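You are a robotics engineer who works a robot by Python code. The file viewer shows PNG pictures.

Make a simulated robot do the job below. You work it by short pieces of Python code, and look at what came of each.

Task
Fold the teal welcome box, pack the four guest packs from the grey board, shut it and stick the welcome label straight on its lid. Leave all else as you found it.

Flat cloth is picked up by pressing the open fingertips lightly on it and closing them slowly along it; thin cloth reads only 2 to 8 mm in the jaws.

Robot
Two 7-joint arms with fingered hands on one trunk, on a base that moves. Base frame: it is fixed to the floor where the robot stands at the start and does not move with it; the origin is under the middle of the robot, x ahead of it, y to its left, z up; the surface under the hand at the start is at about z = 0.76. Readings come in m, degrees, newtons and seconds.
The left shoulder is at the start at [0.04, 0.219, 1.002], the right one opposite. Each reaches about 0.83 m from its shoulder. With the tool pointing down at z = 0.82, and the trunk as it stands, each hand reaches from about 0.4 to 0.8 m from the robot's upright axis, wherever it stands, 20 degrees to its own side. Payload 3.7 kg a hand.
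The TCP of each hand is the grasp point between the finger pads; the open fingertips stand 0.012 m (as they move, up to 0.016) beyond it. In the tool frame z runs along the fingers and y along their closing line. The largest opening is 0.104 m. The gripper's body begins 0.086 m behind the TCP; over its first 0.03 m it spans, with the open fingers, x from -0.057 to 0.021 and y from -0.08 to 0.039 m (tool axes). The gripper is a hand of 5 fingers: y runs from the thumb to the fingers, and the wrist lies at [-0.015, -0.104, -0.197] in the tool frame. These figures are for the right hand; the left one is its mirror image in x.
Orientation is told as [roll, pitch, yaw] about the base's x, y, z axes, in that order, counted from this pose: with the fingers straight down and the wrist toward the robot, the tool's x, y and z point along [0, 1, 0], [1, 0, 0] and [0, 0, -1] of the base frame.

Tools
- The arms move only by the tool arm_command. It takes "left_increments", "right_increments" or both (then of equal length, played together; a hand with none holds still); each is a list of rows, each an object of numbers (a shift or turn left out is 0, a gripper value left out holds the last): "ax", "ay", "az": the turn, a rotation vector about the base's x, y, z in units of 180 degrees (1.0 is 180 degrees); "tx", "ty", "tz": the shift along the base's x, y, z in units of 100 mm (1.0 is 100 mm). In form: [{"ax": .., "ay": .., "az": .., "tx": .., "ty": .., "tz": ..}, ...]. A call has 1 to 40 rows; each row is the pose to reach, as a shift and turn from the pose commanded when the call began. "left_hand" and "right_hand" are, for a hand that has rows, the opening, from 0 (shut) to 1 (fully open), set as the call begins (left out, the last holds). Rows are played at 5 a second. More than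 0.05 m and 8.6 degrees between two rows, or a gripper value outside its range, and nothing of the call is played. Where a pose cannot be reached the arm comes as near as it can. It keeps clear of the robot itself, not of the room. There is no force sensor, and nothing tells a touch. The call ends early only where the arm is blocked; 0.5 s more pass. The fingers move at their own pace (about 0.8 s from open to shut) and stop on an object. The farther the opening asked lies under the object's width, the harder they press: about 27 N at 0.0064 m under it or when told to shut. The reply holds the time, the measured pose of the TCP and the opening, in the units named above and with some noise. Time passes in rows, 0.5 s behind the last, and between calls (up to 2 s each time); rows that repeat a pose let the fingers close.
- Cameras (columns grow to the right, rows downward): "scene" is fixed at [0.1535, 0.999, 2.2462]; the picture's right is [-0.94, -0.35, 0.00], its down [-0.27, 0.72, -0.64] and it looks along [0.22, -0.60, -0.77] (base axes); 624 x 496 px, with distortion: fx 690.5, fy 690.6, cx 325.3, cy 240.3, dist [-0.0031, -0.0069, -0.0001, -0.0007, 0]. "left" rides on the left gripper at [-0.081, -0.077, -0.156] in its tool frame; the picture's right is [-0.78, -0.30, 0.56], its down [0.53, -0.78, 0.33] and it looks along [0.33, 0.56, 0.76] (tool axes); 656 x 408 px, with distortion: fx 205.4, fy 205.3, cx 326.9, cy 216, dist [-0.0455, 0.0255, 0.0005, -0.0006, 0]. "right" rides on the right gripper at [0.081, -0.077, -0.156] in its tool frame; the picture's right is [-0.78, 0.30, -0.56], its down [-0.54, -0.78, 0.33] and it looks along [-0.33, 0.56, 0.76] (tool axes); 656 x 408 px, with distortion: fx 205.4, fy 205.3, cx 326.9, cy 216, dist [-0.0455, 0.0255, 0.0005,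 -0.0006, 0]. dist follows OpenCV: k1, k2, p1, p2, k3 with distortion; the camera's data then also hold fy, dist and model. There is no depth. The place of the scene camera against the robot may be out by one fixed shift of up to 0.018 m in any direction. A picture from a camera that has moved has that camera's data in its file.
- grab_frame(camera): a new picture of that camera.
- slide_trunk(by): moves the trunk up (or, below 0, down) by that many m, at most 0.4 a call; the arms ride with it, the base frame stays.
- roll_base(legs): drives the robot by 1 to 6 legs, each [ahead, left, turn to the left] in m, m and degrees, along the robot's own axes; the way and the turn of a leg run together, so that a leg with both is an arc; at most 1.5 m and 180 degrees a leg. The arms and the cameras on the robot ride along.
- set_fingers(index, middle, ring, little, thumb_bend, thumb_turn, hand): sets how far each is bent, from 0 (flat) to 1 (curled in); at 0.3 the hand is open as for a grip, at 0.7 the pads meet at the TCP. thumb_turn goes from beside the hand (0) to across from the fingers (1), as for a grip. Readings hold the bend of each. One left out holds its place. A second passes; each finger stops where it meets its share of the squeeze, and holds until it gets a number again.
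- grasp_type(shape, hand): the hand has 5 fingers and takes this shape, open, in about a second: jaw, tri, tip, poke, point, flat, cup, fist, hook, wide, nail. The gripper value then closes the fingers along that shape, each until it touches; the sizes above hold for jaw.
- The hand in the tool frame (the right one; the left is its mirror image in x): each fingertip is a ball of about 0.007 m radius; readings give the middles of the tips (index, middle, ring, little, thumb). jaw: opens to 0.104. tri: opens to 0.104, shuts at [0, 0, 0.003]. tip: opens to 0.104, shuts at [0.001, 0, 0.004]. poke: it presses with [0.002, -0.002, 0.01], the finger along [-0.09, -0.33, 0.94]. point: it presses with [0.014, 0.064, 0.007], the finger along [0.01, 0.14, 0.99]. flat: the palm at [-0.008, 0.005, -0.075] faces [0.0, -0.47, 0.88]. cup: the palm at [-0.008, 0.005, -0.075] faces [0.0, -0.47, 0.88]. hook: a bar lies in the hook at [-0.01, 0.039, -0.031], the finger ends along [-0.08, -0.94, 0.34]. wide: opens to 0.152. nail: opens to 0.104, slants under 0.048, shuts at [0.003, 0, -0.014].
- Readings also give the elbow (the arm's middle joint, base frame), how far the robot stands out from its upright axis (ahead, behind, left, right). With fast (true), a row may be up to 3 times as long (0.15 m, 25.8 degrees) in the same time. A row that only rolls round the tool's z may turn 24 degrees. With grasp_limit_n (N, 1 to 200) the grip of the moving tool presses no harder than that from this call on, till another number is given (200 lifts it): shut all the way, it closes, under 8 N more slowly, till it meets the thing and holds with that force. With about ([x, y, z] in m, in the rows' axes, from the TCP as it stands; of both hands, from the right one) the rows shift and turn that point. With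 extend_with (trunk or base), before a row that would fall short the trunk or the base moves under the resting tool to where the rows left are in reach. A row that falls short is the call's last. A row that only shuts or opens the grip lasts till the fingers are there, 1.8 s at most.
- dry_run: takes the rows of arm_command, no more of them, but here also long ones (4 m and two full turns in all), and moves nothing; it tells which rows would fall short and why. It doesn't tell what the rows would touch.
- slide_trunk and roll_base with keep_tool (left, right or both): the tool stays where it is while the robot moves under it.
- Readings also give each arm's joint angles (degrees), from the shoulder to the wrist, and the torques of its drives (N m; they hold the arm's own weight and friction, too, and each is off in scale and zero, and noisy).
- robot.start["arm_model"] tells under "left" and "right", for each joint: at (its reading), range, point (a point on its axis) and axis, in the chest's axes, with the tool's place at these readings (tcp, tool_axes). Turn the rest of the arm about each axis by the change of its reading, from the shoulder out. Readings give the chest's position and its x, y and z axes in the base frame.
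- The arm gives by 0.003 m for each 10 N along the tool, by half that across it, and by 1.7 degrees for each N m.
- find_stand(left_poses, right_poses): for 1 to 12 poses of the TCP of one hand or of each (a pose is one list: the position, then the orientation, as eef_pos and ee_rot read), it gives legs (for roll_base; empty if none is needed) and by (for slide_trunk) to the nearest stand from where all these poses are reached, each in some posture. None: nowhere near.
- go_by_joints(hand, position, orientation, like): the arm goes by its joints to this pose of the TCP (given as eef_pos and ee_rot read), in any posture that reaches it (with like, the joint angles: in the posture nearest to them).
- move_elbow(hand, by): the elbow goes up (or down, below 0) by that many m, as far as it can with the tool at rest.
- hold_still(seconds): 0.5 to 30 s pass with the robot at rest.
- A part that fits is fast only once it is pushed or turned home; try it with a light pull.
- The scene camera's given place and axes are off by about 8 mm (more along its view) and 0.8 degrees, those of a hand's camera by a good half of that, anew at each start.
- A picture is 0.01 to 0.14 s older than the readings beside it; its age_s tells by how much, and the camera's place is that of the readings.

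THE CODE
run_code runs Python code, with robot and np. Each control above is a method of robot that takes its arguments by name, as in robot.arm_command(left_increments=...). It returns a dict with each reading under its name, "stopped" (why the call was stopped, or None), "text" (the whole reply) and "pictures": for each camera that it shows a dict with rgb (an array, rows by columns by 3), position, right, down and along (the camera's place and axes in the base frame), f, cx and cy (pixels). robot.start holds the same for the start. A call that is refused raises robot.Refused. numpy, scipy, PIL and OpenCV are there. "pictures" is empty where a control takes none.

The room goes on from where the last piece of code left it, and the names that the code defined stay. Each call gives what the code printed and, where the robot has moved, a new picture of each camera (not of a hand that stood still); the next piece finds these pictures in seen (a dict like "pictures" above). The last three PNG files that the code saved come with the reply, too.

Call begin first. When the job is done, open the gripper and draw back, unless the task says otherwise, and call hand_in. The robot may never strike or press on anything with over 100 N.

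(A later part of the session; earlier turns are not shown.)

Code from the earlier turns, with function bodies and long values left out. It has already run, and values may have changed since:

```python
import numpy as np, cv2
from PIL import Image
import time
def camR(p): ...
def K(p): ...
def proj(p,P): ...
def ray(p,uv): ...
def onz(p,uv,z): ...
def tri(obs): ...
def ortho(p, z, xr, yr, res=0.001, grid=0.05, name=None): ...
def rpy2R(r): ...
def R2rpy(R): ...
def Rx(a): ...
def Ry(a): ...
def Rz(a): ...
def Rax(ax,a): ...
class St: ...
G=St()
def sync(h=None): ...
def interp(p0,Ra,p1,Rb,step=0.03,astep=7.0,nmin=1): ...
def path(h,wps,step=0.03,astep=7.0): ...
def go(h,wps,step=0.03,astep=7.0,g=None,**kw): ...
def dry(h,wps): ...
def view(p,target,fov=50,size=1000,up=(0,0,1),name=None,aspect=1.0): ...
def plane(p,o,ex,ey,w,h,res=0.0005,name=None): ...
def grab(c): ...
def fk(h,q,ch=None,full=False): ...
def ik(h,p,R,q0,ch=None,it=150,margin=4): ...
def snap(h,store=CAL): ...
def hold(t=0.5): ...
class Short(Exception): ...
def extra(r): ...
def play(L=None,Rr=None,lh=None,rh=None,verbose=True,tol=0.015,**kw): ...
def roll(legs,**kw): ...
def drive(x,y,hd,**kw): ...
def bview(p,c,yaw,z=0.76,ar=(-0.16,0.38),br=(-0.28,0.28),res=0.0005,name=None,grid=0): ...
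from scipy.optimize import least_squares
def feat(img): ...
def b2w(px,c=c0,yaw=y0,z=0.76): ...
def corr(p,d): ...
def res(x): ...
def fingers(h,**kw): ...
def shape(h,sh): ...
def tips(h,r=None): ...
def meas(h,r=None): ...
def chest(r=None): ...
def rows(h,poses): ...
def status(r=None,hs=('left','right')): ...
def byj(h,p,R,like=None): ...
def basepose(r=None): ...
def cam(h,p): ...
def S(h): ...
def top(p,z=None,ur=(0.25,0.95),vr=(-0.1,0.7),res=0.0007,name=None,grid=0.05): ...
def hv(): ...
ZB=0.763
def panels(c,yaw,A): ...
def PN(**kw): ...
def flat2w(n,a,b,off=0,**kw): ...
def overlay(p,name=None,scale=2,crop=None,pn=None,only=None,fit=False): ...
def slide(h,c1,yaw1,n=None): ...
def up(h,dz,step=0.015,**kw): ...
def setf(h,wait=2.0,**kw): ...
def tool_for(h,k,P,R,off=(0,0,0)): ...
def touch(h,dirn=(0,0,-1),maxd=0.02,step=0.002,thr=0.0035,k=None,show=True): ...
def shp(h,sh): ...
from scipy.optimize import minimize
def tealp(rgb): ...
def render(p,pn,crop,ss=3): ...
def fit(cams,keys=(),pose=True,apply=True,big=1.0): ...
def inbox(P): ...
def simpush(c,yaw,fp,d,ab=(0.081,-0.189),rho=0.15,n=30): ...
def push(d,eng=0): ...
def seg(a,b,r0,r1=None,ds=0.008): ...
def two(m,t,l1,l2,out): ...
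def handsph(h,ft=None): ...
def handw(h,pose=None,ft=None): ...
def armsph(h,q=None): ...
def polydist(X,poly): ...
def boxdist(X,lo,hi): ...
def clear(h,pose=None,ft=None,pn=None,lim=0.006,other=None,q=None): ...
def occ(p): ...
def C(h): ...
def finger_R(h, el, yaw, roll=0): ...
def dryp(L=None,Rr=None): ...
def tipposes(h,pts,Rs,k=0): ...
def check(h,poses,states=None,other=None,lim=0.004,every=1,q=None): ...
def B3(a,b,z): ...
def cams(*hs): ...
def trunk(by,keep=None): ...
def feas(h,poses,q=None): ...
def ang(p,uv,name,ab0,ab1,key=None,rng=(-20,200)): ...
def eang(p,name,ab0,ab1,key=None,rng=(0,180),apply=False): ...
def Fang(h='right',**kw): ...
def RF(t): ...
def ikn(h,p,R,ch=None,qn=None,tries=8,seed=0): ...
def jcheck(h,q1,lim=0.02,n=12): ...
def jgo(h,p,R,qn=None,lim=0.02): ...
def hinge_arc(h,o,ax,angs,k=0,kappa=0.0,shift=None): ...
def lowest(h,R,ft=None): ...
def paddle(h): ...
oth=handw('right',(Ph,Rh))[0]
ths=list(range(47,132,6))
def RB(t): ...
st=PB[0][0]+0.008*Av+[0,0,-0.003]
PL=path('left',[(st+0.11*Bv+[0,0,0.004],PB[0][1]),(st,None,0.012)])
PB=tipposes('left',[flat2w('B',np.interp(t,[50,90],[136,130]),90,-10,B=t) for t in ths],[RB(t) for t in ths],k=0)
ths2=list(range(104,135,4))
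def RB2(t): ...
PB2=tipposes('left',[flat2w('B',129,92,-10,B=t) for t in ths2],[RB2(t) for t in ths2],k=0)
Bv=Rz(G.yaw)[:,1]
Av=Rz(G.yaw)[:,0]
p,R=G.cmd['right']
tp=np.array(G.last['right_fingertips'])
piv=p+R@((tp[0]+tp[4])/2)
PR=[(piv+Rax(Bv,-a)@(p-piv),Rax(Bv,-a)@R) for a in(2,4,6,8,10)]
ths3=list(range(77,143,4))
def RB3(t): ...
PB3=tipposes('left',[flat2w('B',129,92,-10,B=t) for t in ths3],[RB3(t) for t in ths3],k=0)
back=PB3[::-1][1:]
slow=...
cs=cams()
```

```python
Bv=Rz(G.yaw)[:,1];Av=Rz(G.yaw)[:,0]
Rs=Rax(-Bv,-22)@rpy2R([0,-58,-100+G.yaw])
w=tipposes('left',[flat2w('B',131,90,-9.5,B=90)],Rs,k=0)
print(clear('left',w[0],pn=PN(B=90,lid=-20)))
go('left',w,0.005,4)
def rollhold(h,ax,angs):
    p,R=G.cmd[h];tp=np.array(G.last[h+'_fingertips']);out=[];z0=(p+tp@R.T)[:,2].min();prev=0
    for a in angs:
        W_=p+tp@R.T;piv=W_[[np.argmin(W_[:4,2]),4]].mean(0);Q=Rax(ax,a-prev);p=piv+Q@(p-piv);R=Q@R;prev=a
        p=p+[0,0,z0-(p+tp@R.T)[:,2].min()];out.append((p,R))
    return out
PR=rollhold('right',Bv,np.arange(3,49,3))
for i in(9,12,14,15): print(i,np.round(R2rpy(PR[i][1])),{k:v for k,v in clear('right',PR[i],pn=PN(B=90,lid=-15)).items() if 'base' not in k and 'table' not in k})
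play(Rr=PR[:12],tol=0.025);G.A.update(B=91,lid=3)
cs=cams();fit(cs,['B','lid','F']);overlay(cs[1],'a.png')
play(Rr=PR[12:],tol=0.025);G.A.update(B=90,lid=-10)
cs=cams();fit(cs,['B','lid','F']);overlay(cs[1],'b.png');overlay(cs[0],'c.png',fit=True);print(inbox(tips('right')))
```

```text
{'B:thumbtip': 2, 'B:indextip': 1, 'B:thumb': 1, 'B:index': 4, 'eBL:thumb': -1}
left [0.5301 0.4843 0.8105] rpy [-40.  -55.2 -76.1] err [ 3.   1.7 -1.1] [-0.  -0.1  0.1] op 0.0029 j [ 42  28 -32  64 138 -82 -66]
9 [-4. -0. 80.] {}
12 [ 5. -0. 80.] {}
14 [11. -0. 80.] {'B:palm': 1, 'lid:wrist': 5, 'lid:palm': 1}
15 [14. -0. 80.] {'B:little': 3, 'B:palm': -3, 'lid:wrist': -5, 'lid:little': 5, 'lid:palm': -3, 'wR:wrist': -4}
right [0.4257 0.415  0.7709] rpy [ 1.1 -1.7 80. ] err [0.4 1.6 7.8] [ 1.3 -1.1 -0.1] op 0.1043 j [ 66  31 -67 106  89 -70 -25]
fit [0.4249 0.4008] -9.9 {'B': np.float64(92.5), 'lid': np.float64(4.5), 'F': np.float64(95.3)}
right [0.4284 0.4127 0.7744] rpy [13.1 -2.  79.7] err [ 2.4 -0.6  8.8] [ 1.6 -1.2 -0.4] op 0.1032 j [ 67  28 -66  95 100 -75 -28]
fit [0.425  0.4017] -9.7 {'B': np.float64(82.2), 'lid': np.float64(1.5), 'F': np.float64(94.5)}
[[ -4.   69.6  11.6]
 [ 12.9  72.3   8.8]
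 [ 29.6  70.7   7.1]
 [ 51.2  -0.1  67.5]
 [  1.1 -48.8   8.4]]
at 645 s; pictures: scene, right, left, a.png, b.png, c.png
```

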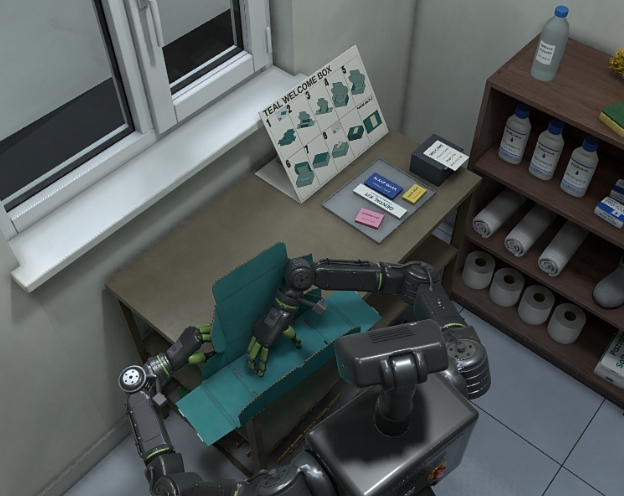

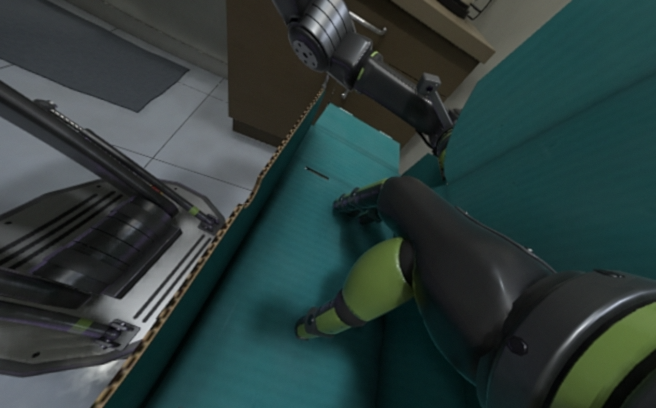

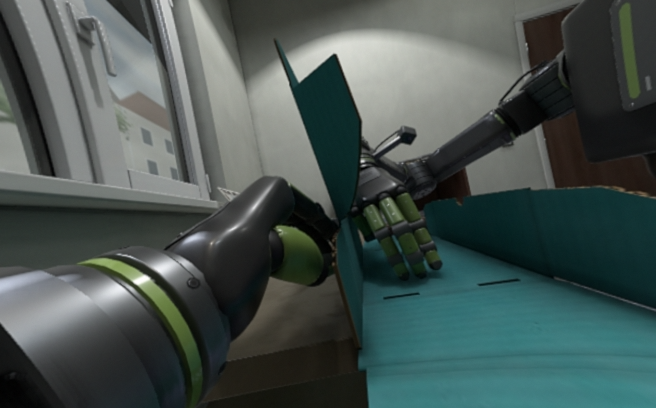

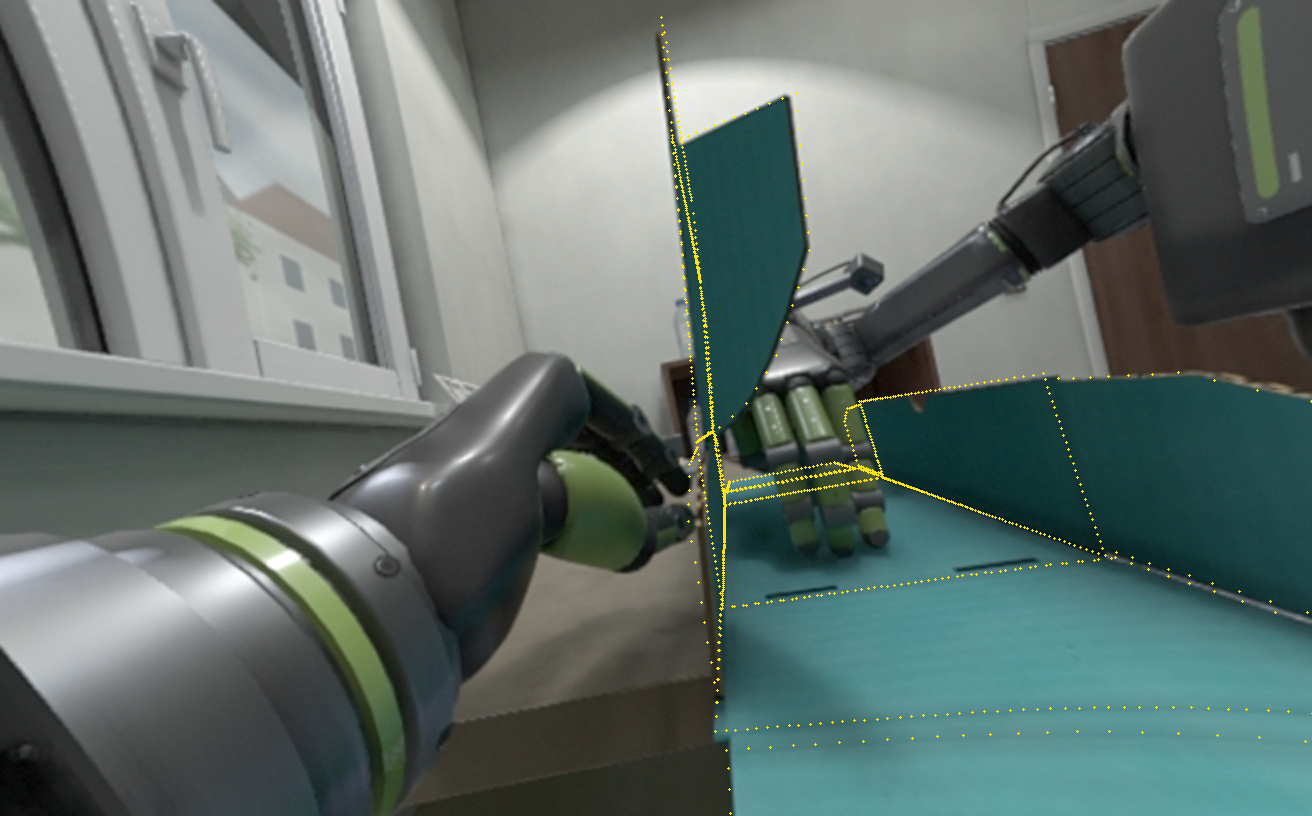

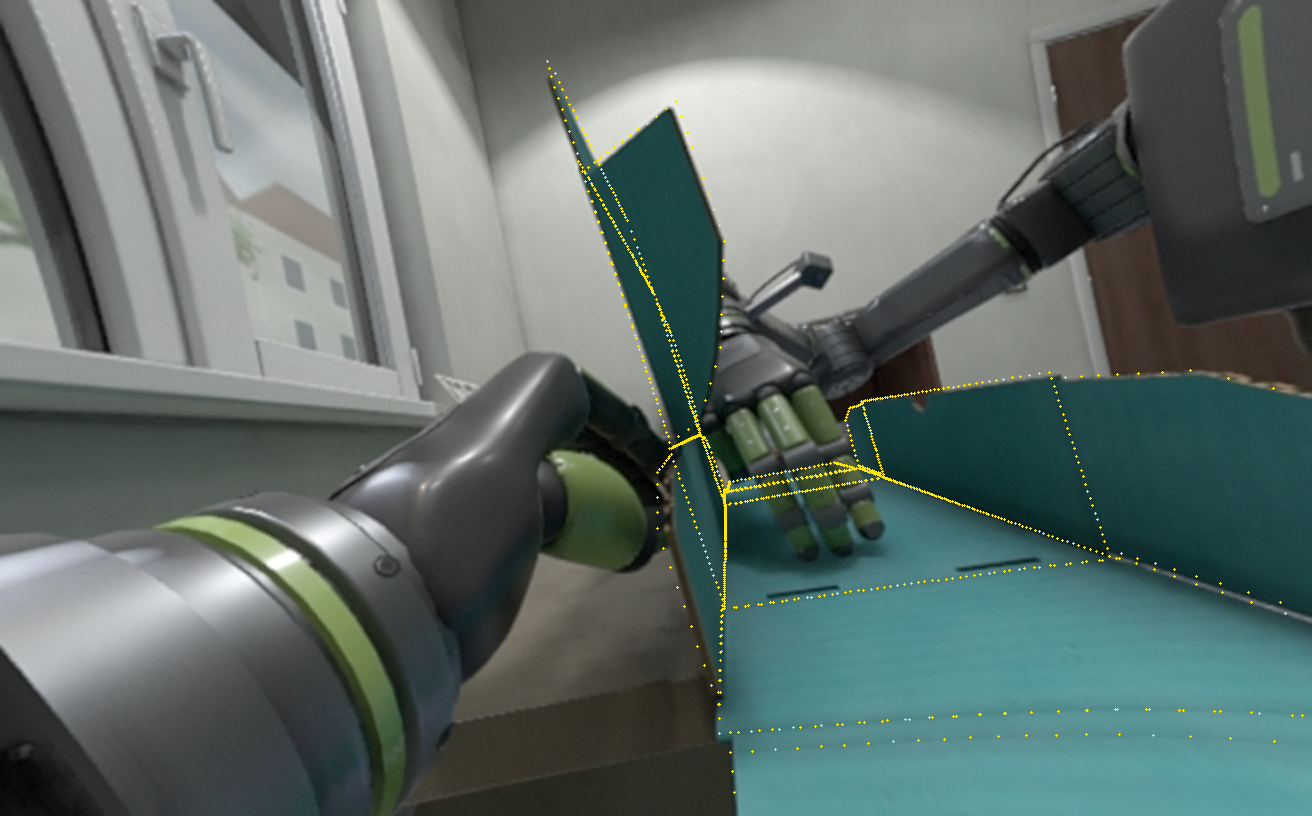

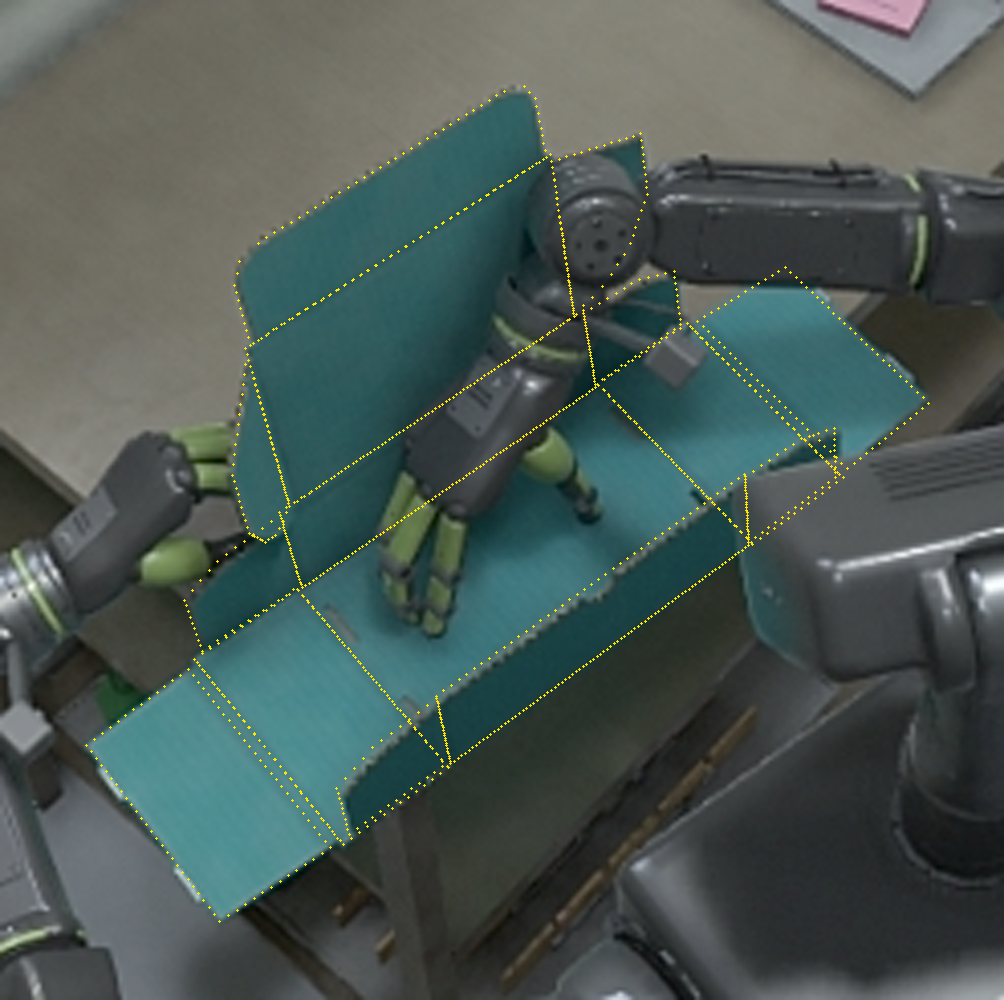

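```python
Bv=Rz(G.yaw)[:,1];Av=Rz(G.yaw)[:,0]
play(Rr=rollhold('right',Bv,[-2,-4]),tol=0.025)
go('left',[(G.cmd['left'][0]-0.012*Av,None)],0.003);G.A.update(B=92,lid=-6)
hold(3);cs=cams('scene','left');fit(cs,['B','lid'],pose=False)
go('left',[(G.cmd['left'][0]+0.005*Av,None)],0.002)
play(Rr=rollhold('right',Bv,[-3,-6,-9,-12]),tol=0.025)
go('left',[(G.cmd['left'][0]+0.015*Av,None)],0.003)
go('left',[(G.cmd['left'][0]+0.01*Av+0.13*Bv,rpy2R([0,-55,-92+G.yaw]))],0.015)
cs=cams();fit(cs,['B','lid','F','wL']);overlay(cs[1],'b.png');overlay(cs[0],'c.png',fit=True)
```

```text
right [0.4278 0.4125 0.7725] rpy [ 9.1 -2.3 79.6] err [ 2.  -0.8  8.8] [ 1.9 -1.3 -0.5] op 0.104 j [ 67  29 -66  99  97 -73 -27]
left [0.5214 0.4847 0.8118] rpy [-39.8 -55.2 -75.9] err [6.1 0.1 0.2] [ 0.  -0.2  0.4] op 0.0033 j [ 40  29 -31  68 139 -81 -65]
fit [0.425  0.4017] -9.7 {'B': np.float64(94.8), 'lid': np.float64(-9.9)}
left [0.5221 0.485  0.8114] rpy [-40.  -55.4 -76.2] err [ 1.9  1.2 -0.2] [-0.2 -0.2 -0. ] op 0.0031 j [ 41  29 -31  66 138 -82 -65]
right [0.4253 0.414  0.7707] rpy [-2.4 -1.6 80.2] err [0.  0.6 8.6] [ 1.3 -0.6  0. ] op 0.1046 j [ 66  32 -68 109  86 -68 -24]
left [0.5373 0.4814 0.8112] rpy [-39.9 -55.4 -76.3] err [ 2.3  0.1 -0.4] [-0.2 -0.2 -0. ] op 0.0031 j [ 44  27 -32  61 138 -84 -66]
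left [0.57   0.6097 0.8103] rpy [   0.3  -54.6 -101.8] err [ 3.2  2.  -1.3] [ 0.4 -0.3  0.2] op 0.0031 j [ 41  39 -23  61 136 -92 -85]
fit [0.4233 0.4004] -8.9 {'B': np.float64(94.8), 'lid': np.float64(-8.5), 'F': np.float64(94.3), 'wL': np.float64(52.8)}
at 656 s; pictures: scene, right, left, b.png, c.png
```

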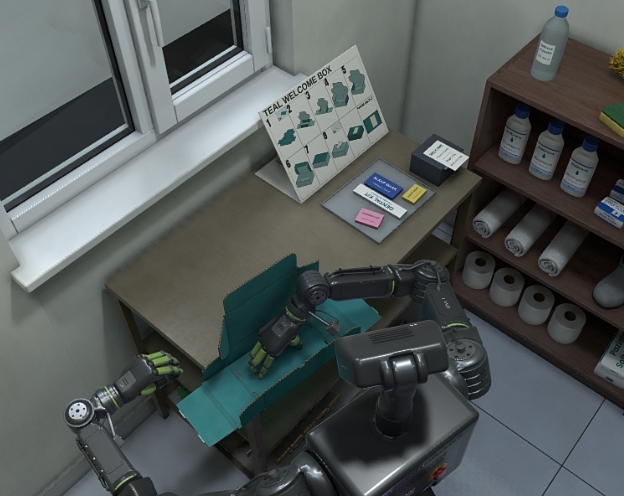

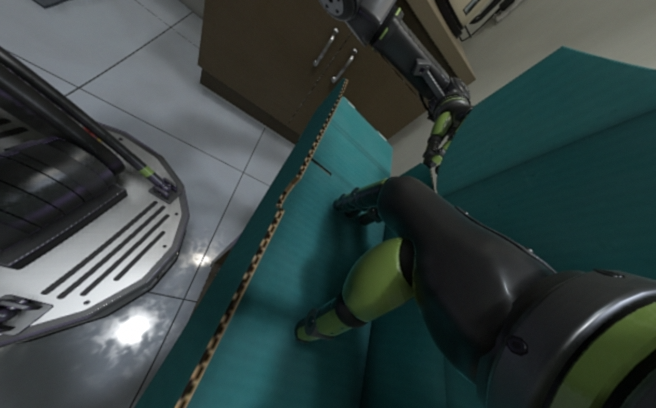

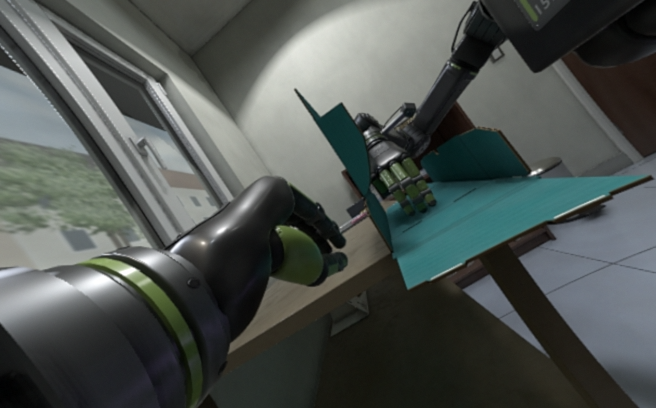

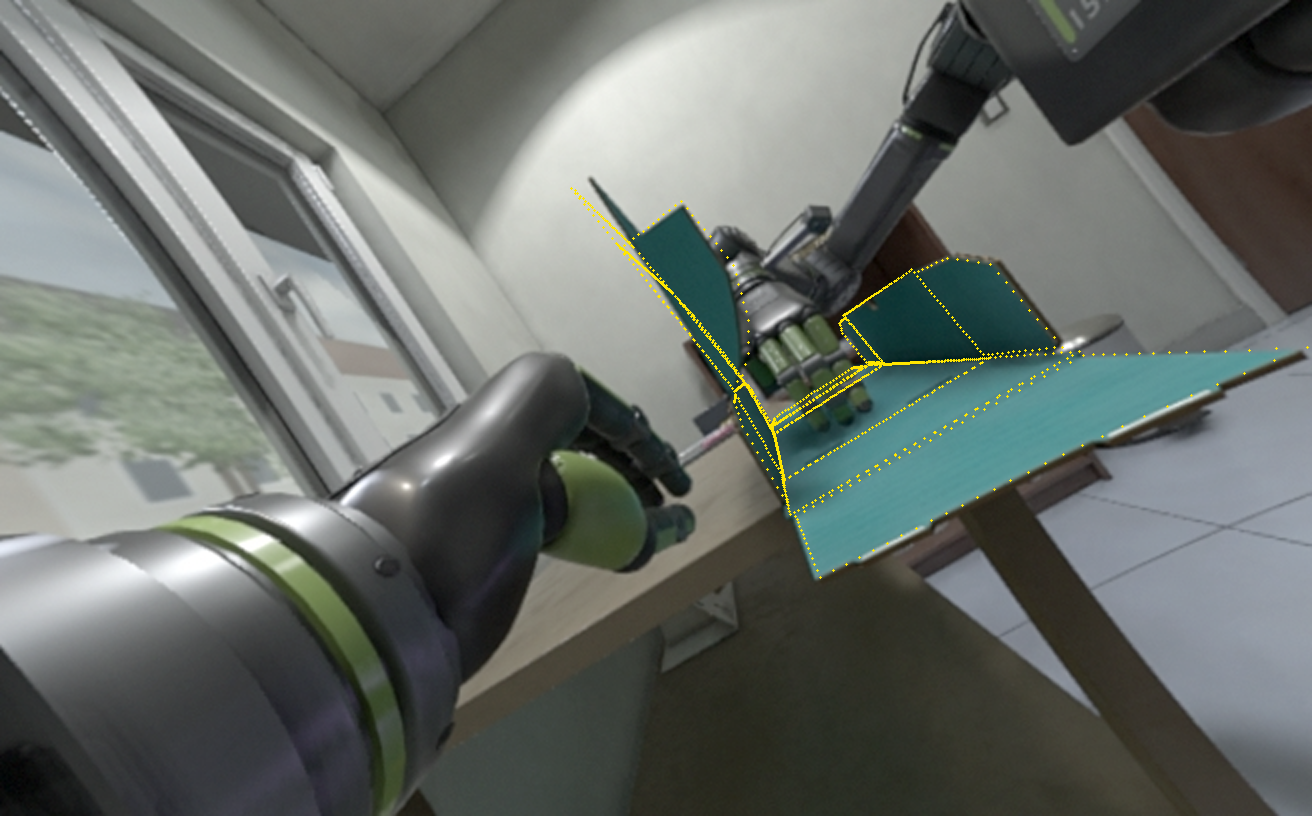

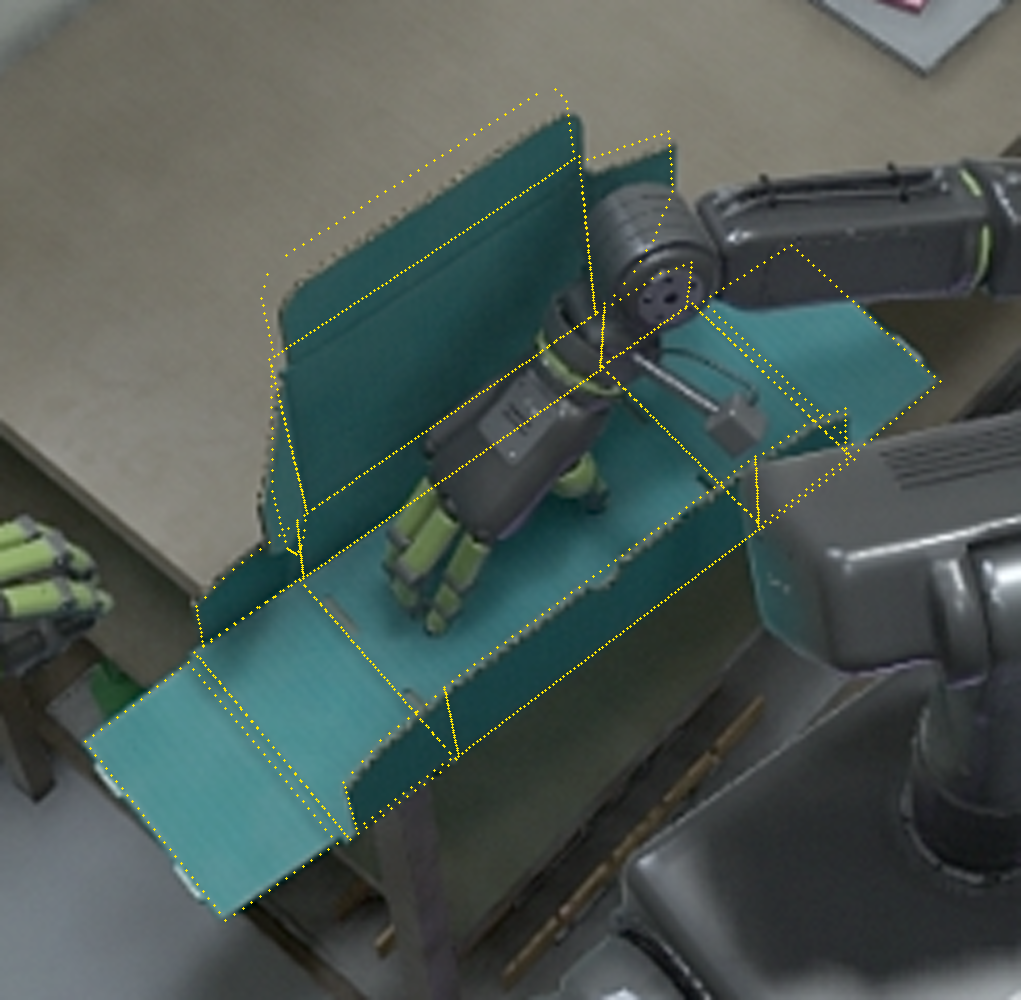

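```python
def fit(cams,keys=(),pose=True,apply=True,big=1.0,rounds=2):
    data=[]
    for p in cams:
        uv=proj(p,np.vstack([v[0] for v in PN().values()]));H,W_=p['rgb'].shape[:2]
        crop=(int(np.clip(uv[:,0].min()-40,0,W_-20)),int(np.clip(uv[:,1].min()-40,0,H-20)),int(np.clip(uv[:,0].max()+40,20,W_)),int(np.clip(uv[:,1].max()+40,20,H)))
        t=tealp(p['rgb'])[crop[1]:crop[3],crop[0]:crop[2]];t=np.clip((t-0.2)/0.45,0,1)
        w=np.ones_like(t)
        if 'occ' in p:
            oc=p['occ'][crop[1]:crop[3],crop[0]:crop[2]]
            if H<450: oc=np.maximum(oc,cv2.dilate(oc,np.ones((15,15))))
            w=1-oc
        d=np.linalg.norm(np.r_[G.c,ZB]-p['position']);w=w*min(1,(d/p['f']/0.0024))**1.3
        data.append((p,crop,(1-2*t)*w))
    o=3 if pose else 0
    def unpack(x):
        A=dict(G.A)
        for i,k in enumerate(keys):A[k]=G.A.get(k,0)+x[o+i]*2
        return (G.c+x[:2]*0.002,G.yaw+x[2]*0.7,A) if pose else (G.c,G.yaw,A)
    def cost(x):
        pn=panels(*unpack(x));return sum((render(p,pn,crop,2)*t).sum() for p,crop,t in data)+0.3*(x[o:]**2).sum()**.5
    n=len(keys)+o;x=np.zeros(n);dirs=list(np.eye(n))
    if 'B' in keys and 'lid' in keys: e=np.zeros(n);e[o+keys.index('B')]=1;e[o+keys.index('lid')]=-1.4;dirs.append(e)
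    best=cost(x)
    for stp in [2*big]*rounds+[0.7*big,0.25]:
        for e in dirs:
            sc_=stp*(0.6 if np.abs(e[:o]).sum()>0 else 1)
            for k in(-4,-2,-1,1,2,4) if stp>1 else (-2,-1,1,2):
                pass
            cand=[x+e*sc_*k for k in((-4,-2,-1,1,2,4) if stp>1 else (-2,-1,1,2))];cs_=[cost(c) for c in cand]
            if min(cs_)<best:best=min(cs_);x=cand[int(np.argmin(cs_))]
    x=minimize(cost,x,method='Nelder-Mead',options=dict(initial_simplex=np.vstack([x,x+np.eye(n)*0.8]),xatol=0.08,fatol=0.3,maxfev=50*n)).x
    c,yw,A=unpack(x);print('fit',np.round(c,4),round(yw,1),{k:round(float(A[k]),1) for k in keys})
    if apply:G.c,G.yaw,G.A=c,yw,A
t0=time.time();fit(cs,['B','lid','F','wL','T','wR']);print(time.time()-t0)
overlay(cs[1],'b.png');overlay(cs[0],'c.png',fit=True);overlay(cs[2],'a.png');print(eang(cs[2],'F',(-147.5,-112),(-147.5,112),rng=(70,120)))
```

```text
fit [0.4233 0.4004] -8.9 {'B': 94.8, 'lid': -8.5, 'F': 94.3, 'wL': 52.8, 'T': -0.8, 'wR': 33.8}
6.026426076889038
(92.0, 0.35)
at 656 s; pictures: b.png, c.png, a.png
```

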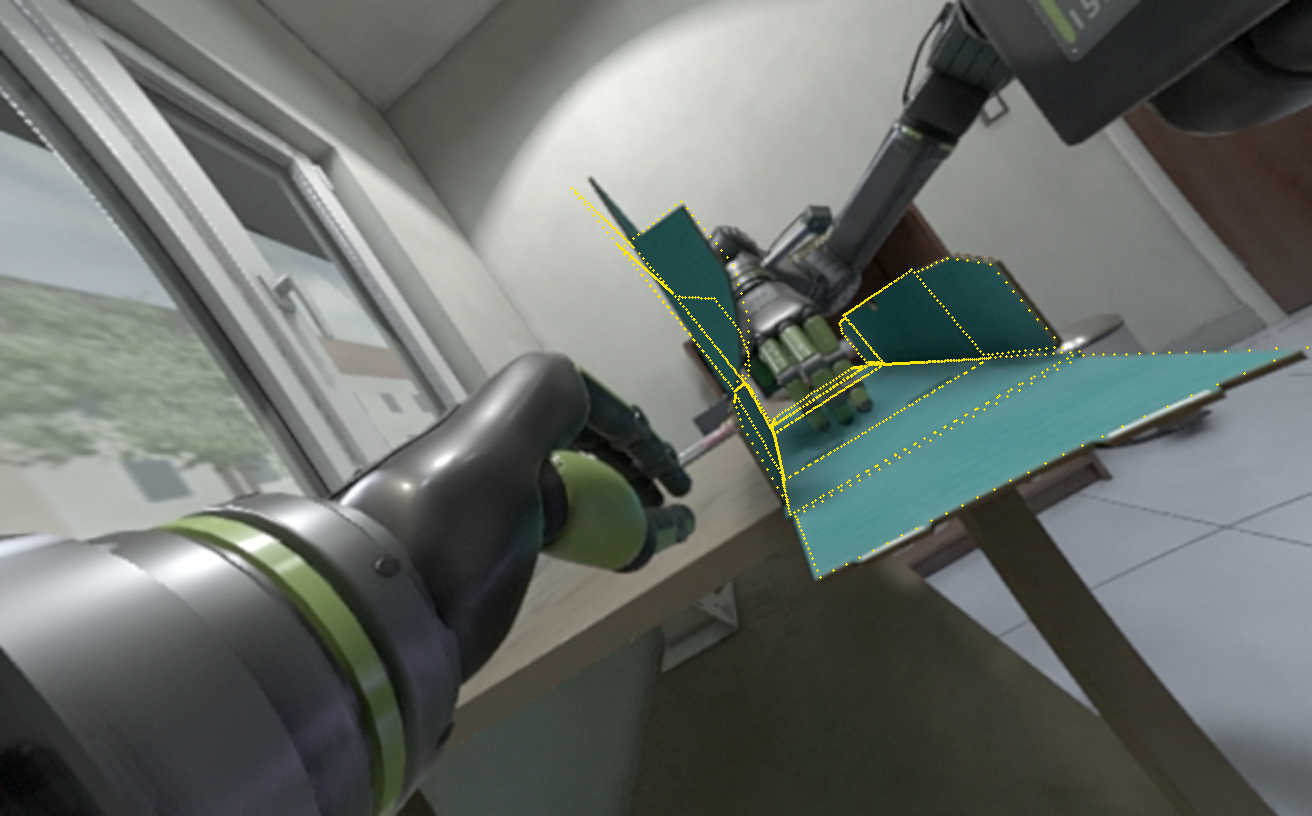

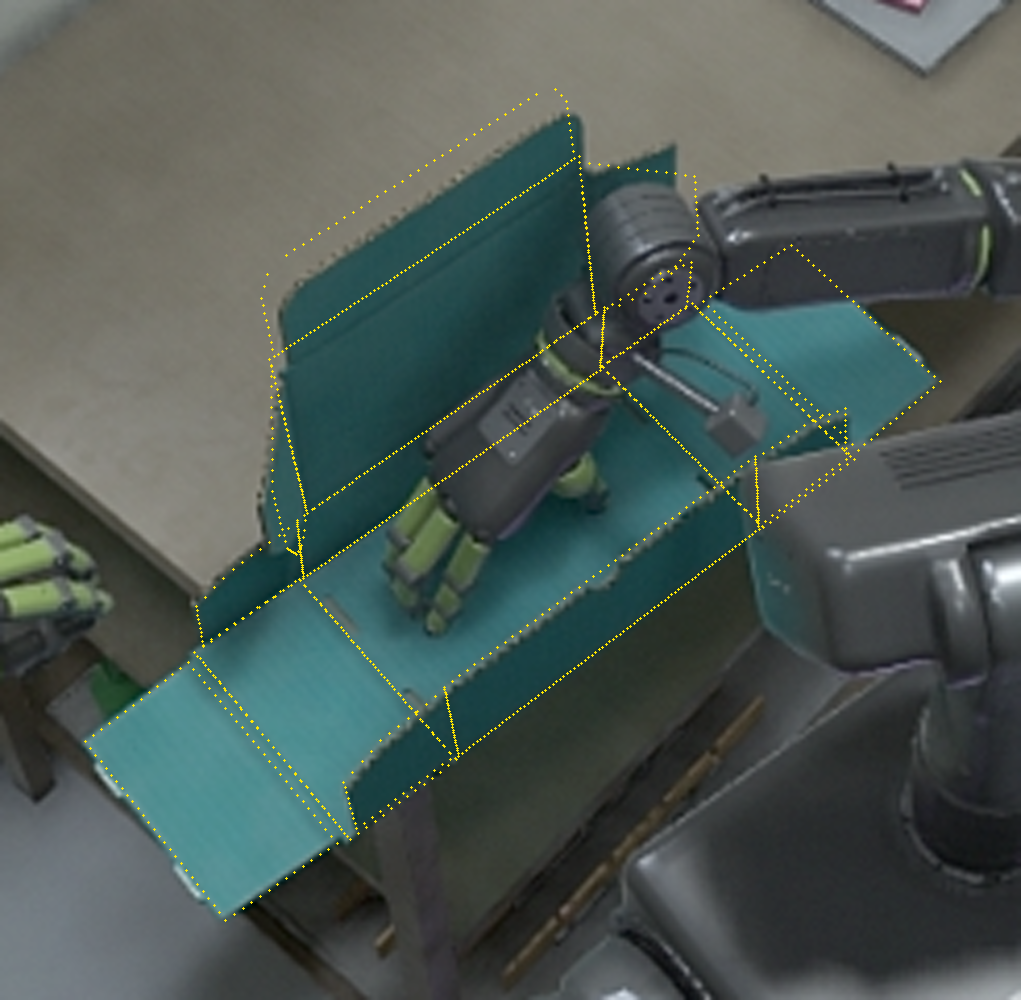

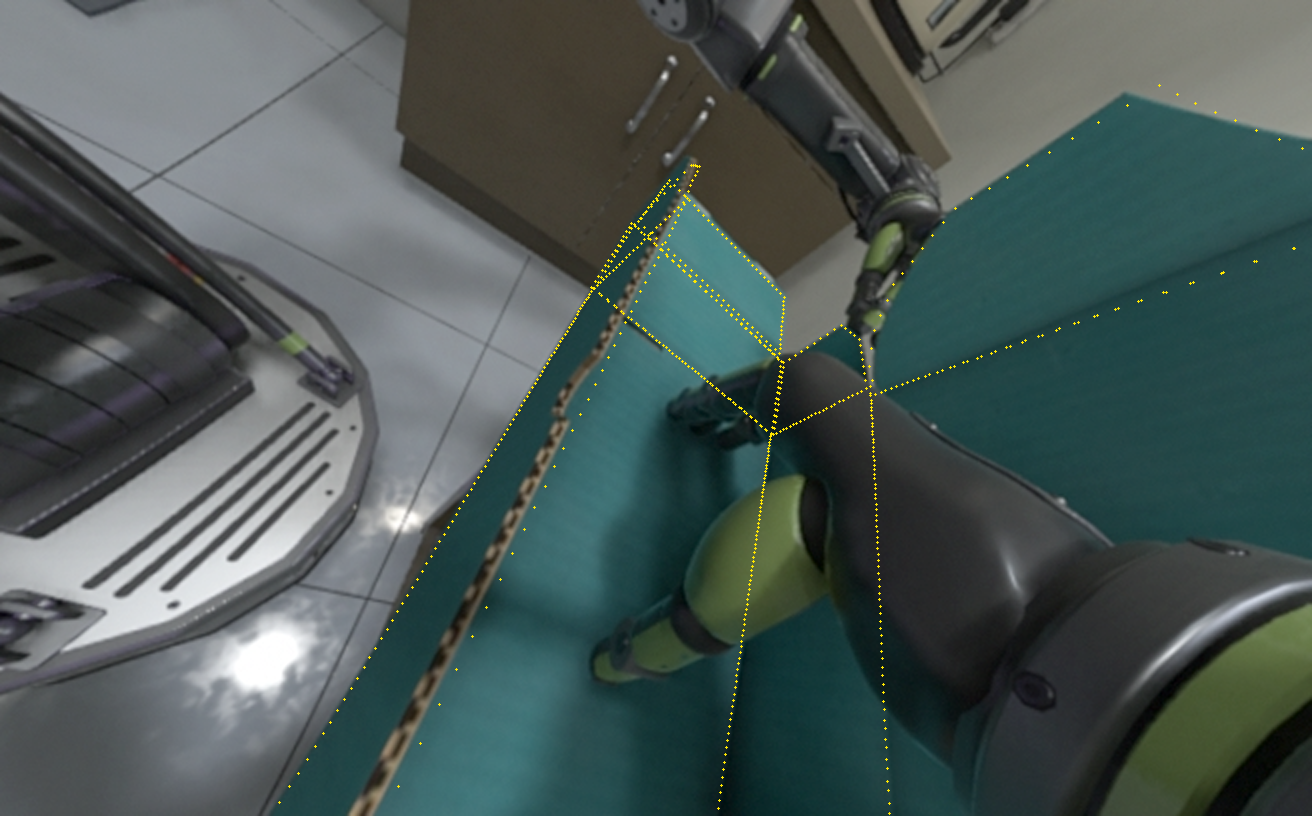

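```python
G.ov={}
def overlay(p,name=None,scale=2,crop=None,pn=None,only=None,fit=False,draw=True):
    pn=pn or PN()
    if fit:
        uv=proj(p,np.vstack([v[0] for k,v in pn.items() if only is None or k in only]));H,W_=p['rgb'].shape[:2]
        crop=(int(max(0,uv[:,0].min()-20)),int(max(0,uv[:,1].min()-20)),int(min(W_,uv[:,0].max()+20)),int(min(H,uv[:,1].max()+20)))
        scale=min(1200/(crop[2]-crop[0]),900/(crop[3]-crop[1]))
    x0,y0_,x1,y1=crop or (0,0,p['rgb'].shape[1],p['rgb'].shape[0])
    im=(255*(p['rgb'][y0_:y1,x0:x1]/255.)**0.7).astype(np.uint8)
    im=np.ascontiguousarray(cv2.resize(im,None,fx=scale,fy=scale,interpolation=cv2.INTER_CUBIC))
    for k,(poly,F) in pn.items():
        if not draw or (only is not None and k not in only): continue
        P=np.vstack([poly[i]+(poly[(i+1)%len(poly)]-poly[i])*np.linspace(0,1,max(2,int(np.linalg.norm(poly[(i+1)%len(poly)]-poly[i])/0.005)))[:,None] for i in range(len(poly))])
        uv=(proj(p,P)-[x0,y0_]+0.5)*scale-0.5
        for q in uv:
            if np.abs(q).max()<5000: cv2.circle(im,(int(round(q[0])),int(round(q[1]))),1,(255,230,0),-1)
    if name: Image.fromarray(im).save(name);G.ov[name[0]]=(p,np.array([x0,y0_]),scale)
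    return im
def px(n,x,y):
    p,o,sc_=G.ov[n];return p,(np.array([x,y])+0.5)/sc_-0.5+o
def pfit(obs,keys=(),pose=False,apply=True):
    o=3 if pose else 0
    def unpack(x):
        A=dict(G.A)
        for i,k in enumerate(keys):A[k]=G.A.get(k,0)+x[o+i]
        return (G.c+x[:2]*0.001,G.yaw+x[2]*0.4,A) if pose else (G.c,G.yaw,A)
    def res_(x):
        pn=panels(*unpack(x));r=[]
        for n,X,Y,k,a,b in obs:
            p,uv=px(n,X,Y);F=pn[k][1];P=F[0]@np.array([a,b,0])/1000+F[1];d=np.linalg.norm(P-p['position'])
            r+=list((proj(p,P)[0]-uv)*d/p['f']*1000)
        return np.r_[r,x*0.02]
    o_=least_squares(res_,np.zeros(o+len(keys)),diff_step=None,loss='soft_l1',f_scale=2);c,yw,A=unpack(o_.x)
    print('pfit',np.round(c,4),round(yw,1),{k:round(float(A[k]),1) for k in keys},'res mm',np.round(o_.fun[:2*len(obs)],1))
    if apply:G.c,G.yaw,G.A=c,yw,A
G.A['wR']=0
G.ov['b']=(cs[1],np.zeros(2),2);G.ov['a']=(cs[2],np.zeros(2),2)
pfit([('b',683,207,'wL',263,169),('b',636,238,'lid',286,105),('b',590,178,'T',354,95),('b',918,269,'F',-147.5,112),('b',1002,262,'eFL',-129,182),('a',1125,94,'wL',263,169),('a',871,392,'B',147.5,105),('a',843,326,'eBL',129,182)],['B','lid','wL','T','F','eFL','eBL'])
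overlay(cs[0],'c.png',fit=True);
```

```text
pfit [0.4233 0.4004] -8.9 {'B': 95.2, 'lid': -3.9, 'wL': 37.4, 'T': -4.1, 'F': 91.6, 'eFL': -1.7, 'eBL': -1.9} res mm [-2.7 -5.  -2.5 -0.9 -4.5 -3.4 -1.3 -2.7 -1.5 -3.4 -1.1 -0.9 -0.7  1.7 -0.2  0.2]
at 656 s; pictures: c.png
```

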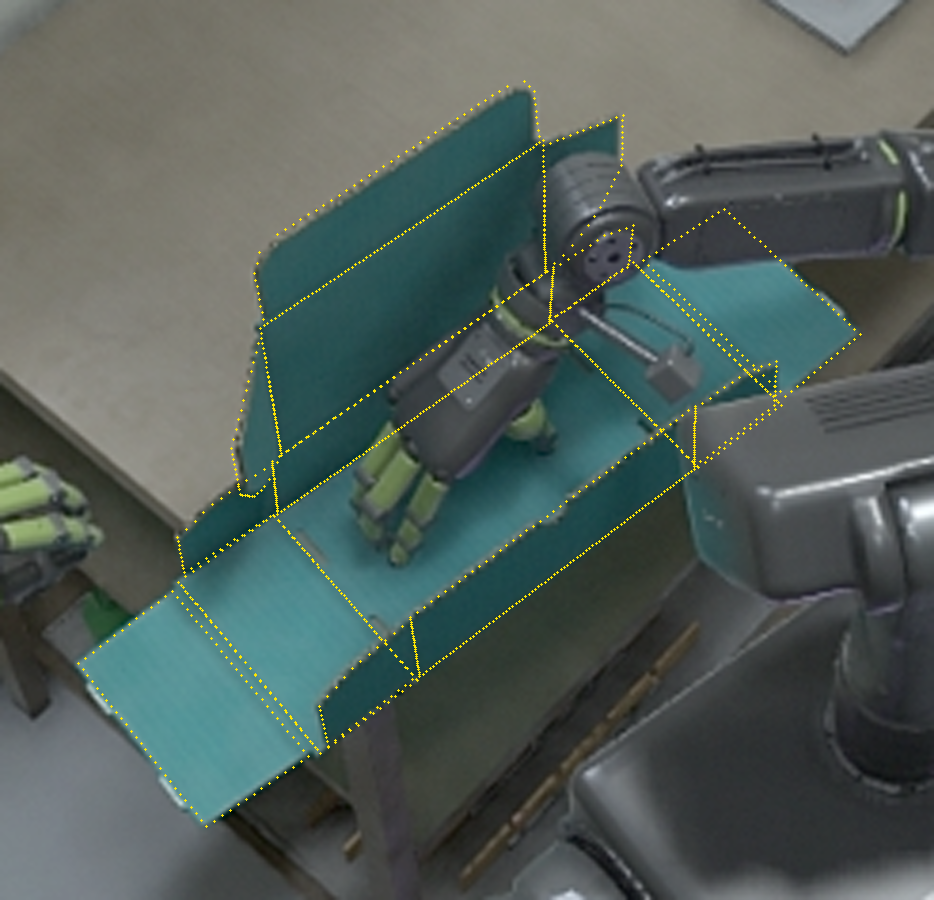

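```python
Bv=Rz(G.yaw)[:,1];Av=Rz(G.yaw)[:,0]
G.A.update(B=94,lid=-3,T=0,wL=40,eFL=0,eBL=0)
ws=[60,50,40,30,20,10,0,-10,-20,-28]
def Rw(t): return rpy2R([0,-60,np.interp(t,[-30,40],[-30,-50])+G.yaw])
PWg=tipposes('left',[flat2w('wL',218,155,9,wL=t) for t in ws],[Rw(t) for t in ws],k=1)
oth=handw('right')[0]
PL=path('left',[(B3(90,260,130),rpy2R([0,-58,-70+G.yaw])),(B3(0,215,140),Rw(60)),(PWg[0][0]-0.015*Av+0.01*Bv,None),PWg[0]],0.02)
q=check('left',PL,None,oth,every=3,lim=0.008)
check('left',PWg,[dict(wL=min(40,t)) for t in ws],oth,every=2,q=q)
print(feas('left',PL+PWg))
```

```text
0   [ 36  43 -20  70 138 -84 -82] {}
3   [ 23  52  -9  89 142 -65 -75] {}
6   [  3  58   4 110 142 -45 -73] {}
9   [-19  58  18 129 137 -25 -69] {}
12   [-22  64  10 139 132  -8 -67] {}
14  IK0.006 [ -9  67  -7 140 129   0 -65] {'wL:ring': 6, 'wL:ringtip': 4}
15  IK0.010 [  1  68 -18 140 129   4 -66] {'wL:ring': 6, 'wL:ringtip': 6}
16  IK0.003 [ 17  71 -35 140 134  12 -70] {'wL:ring': -1, 'wL:ringtip': 1}
0 {'wL': 40} IK0.003 [ 17  71 -35 140 135  11 -71] {'wL:ring': -1, 'wL:ringtip': 1}
2 {'wL': 40}  [ 10  71 -27 139 132   8 -67] {'wL:ring': -3, 'wL:middletip': 0, 'wL:middle': -1, 'wL:ringtip': -2}
4 {'wL': 20}  [ 15  73 -33 139 136  16 -71] {'wL:ring': -8, 'wL:middletip': 0, 'wL:middle': 1, 'wL:ringtip': -5}
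6 {'wL': 0}  [ 22  72 -41 140 143  24 -79] {'wL:ring': -5, 'wL:middletip': 0, 'wL:middle': 2, 'wL:ringtip': -7}
8 {'wL': -20}  [ 28  68 -46 139 150  33 -88] {'wL:middletip': 0, 'wL:ring': 2, 'wL:middle': 3, 'wL:indextip': 4, 'wL:ringtip': 0}
9 {'wL': -28}  [ 30  66 -48 139 152  36 -91] {'wL:middletip': 0, 'wL:middle': 3, 'wL:indextip': 1, 'wL:ringtip': 3, 'wL:index': 3}
0.003733661725373236
at 656 s; pictures: none, as the robot has not moved
```

```python
def Rw(t): return rpy2R([0,-55,np.interp(t,[-30,40],[-55,-65])+G.yaw])
PWg=tipposes('left',[flat2w('wL',218,155,9,wL=t) for t in ws],[Rw(t) for t in ws],k=2)
PL=path('left',[(B3(80,250,130),rpy2R([0,-55,-80+G.yaw])),(B3(-5,200,140),Rw(60)),PWg[0]],0.02)
q=check('left',PL,None,oth,every=3,lim=0.008)
check('left',PWg,[dict(wL=min(40,t)) for t in ws],oth,every=3,q=q)
assert feas('left',PL+PWg)<0.002
play(L=PL);play(L=PWg[1:]);G.A.update(wL=-10,B=88);hold(3)
cs=cams();overlay(cs[0],'a.png',fit=True)
play(L=PWg[::-1][1:7]);go('left',[(G.cmd['left'][0]+0.07*Bv-0.01*Av,None)],0.02);G.A.update(wL=5)
cs=cams();overlay(cs[0],'b.png',fit=True);overlay(cs[1],'c.png');
```

```text
0   [ 38  42 -21  69 138 -87 -82] {}
3   [ 30  51 -14  85 141 -74 -74] {}
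6   [ 13  59  -4 106 142 -56 -70] {}
9   [-11  63  12 127 139 -35 -66] {}
12   [  2  66  -7 132 133 -23 -62] {'wL:ring': -2, 'wL:ringtip': -3}
14   [ 15  67 -24 134 125 -14 -55] {'wL:little': 4}
0 {'wL': 40}  [ 15  67 -24 134 125 -14 -55] {'wL:little': 4}
3 {'wL': 30}  [ 11  66 -17 131 129 -18 -59] {'wL:ring': -2, 'wL:ringtip': 0}
6 {'wL': 0}  [ 15  67 -21 129 127 -14 -56] {'wL:ring': 1, 'wL:ringtip': 0}
9 {'wL': -28}  [ 27  69 -35 127 120  -6 -49] {'wL:ring': 1, 'wL:ringtip': 0}
left [0.4358 0.5161 0.8977] rpy [  0.3 -54.6 -74.3] err [1.8 1.1 0.4] [ 0.4 -0.1 -0.2] op 0.0031 j [ 12  65 -19 133 121 -18 -52]
left [0.5047 0.5336 0.8962] rpy [  0.2 -54.9 -64.2] err [ 2.4  2.2 -2.2] [ 0.1 -0.1  0.2] op 0.0031 j [ 22  66 -28 126 115 -10 -44]
left [0.4574 0.5346 0.8953] rpy [  0.2 -54.8 -72.7] err [ 5.1  1.2 -2.3] [ 0.2 -0.  -0.1] op 0.0031 j [ 10  64 -15 130 126 -21 -56]
left [0.4536 0.6043 0.8961] rpy [  0.4 -54.9 -72.7] err [ 0.4  0.2 -1.5] [ 0.2 -0.2  0.1] op 0.0031 j [-12  61  13 126 136 -36 -65]
at 667 s; pictures: scene, left, a.png, b.png, c.png
```

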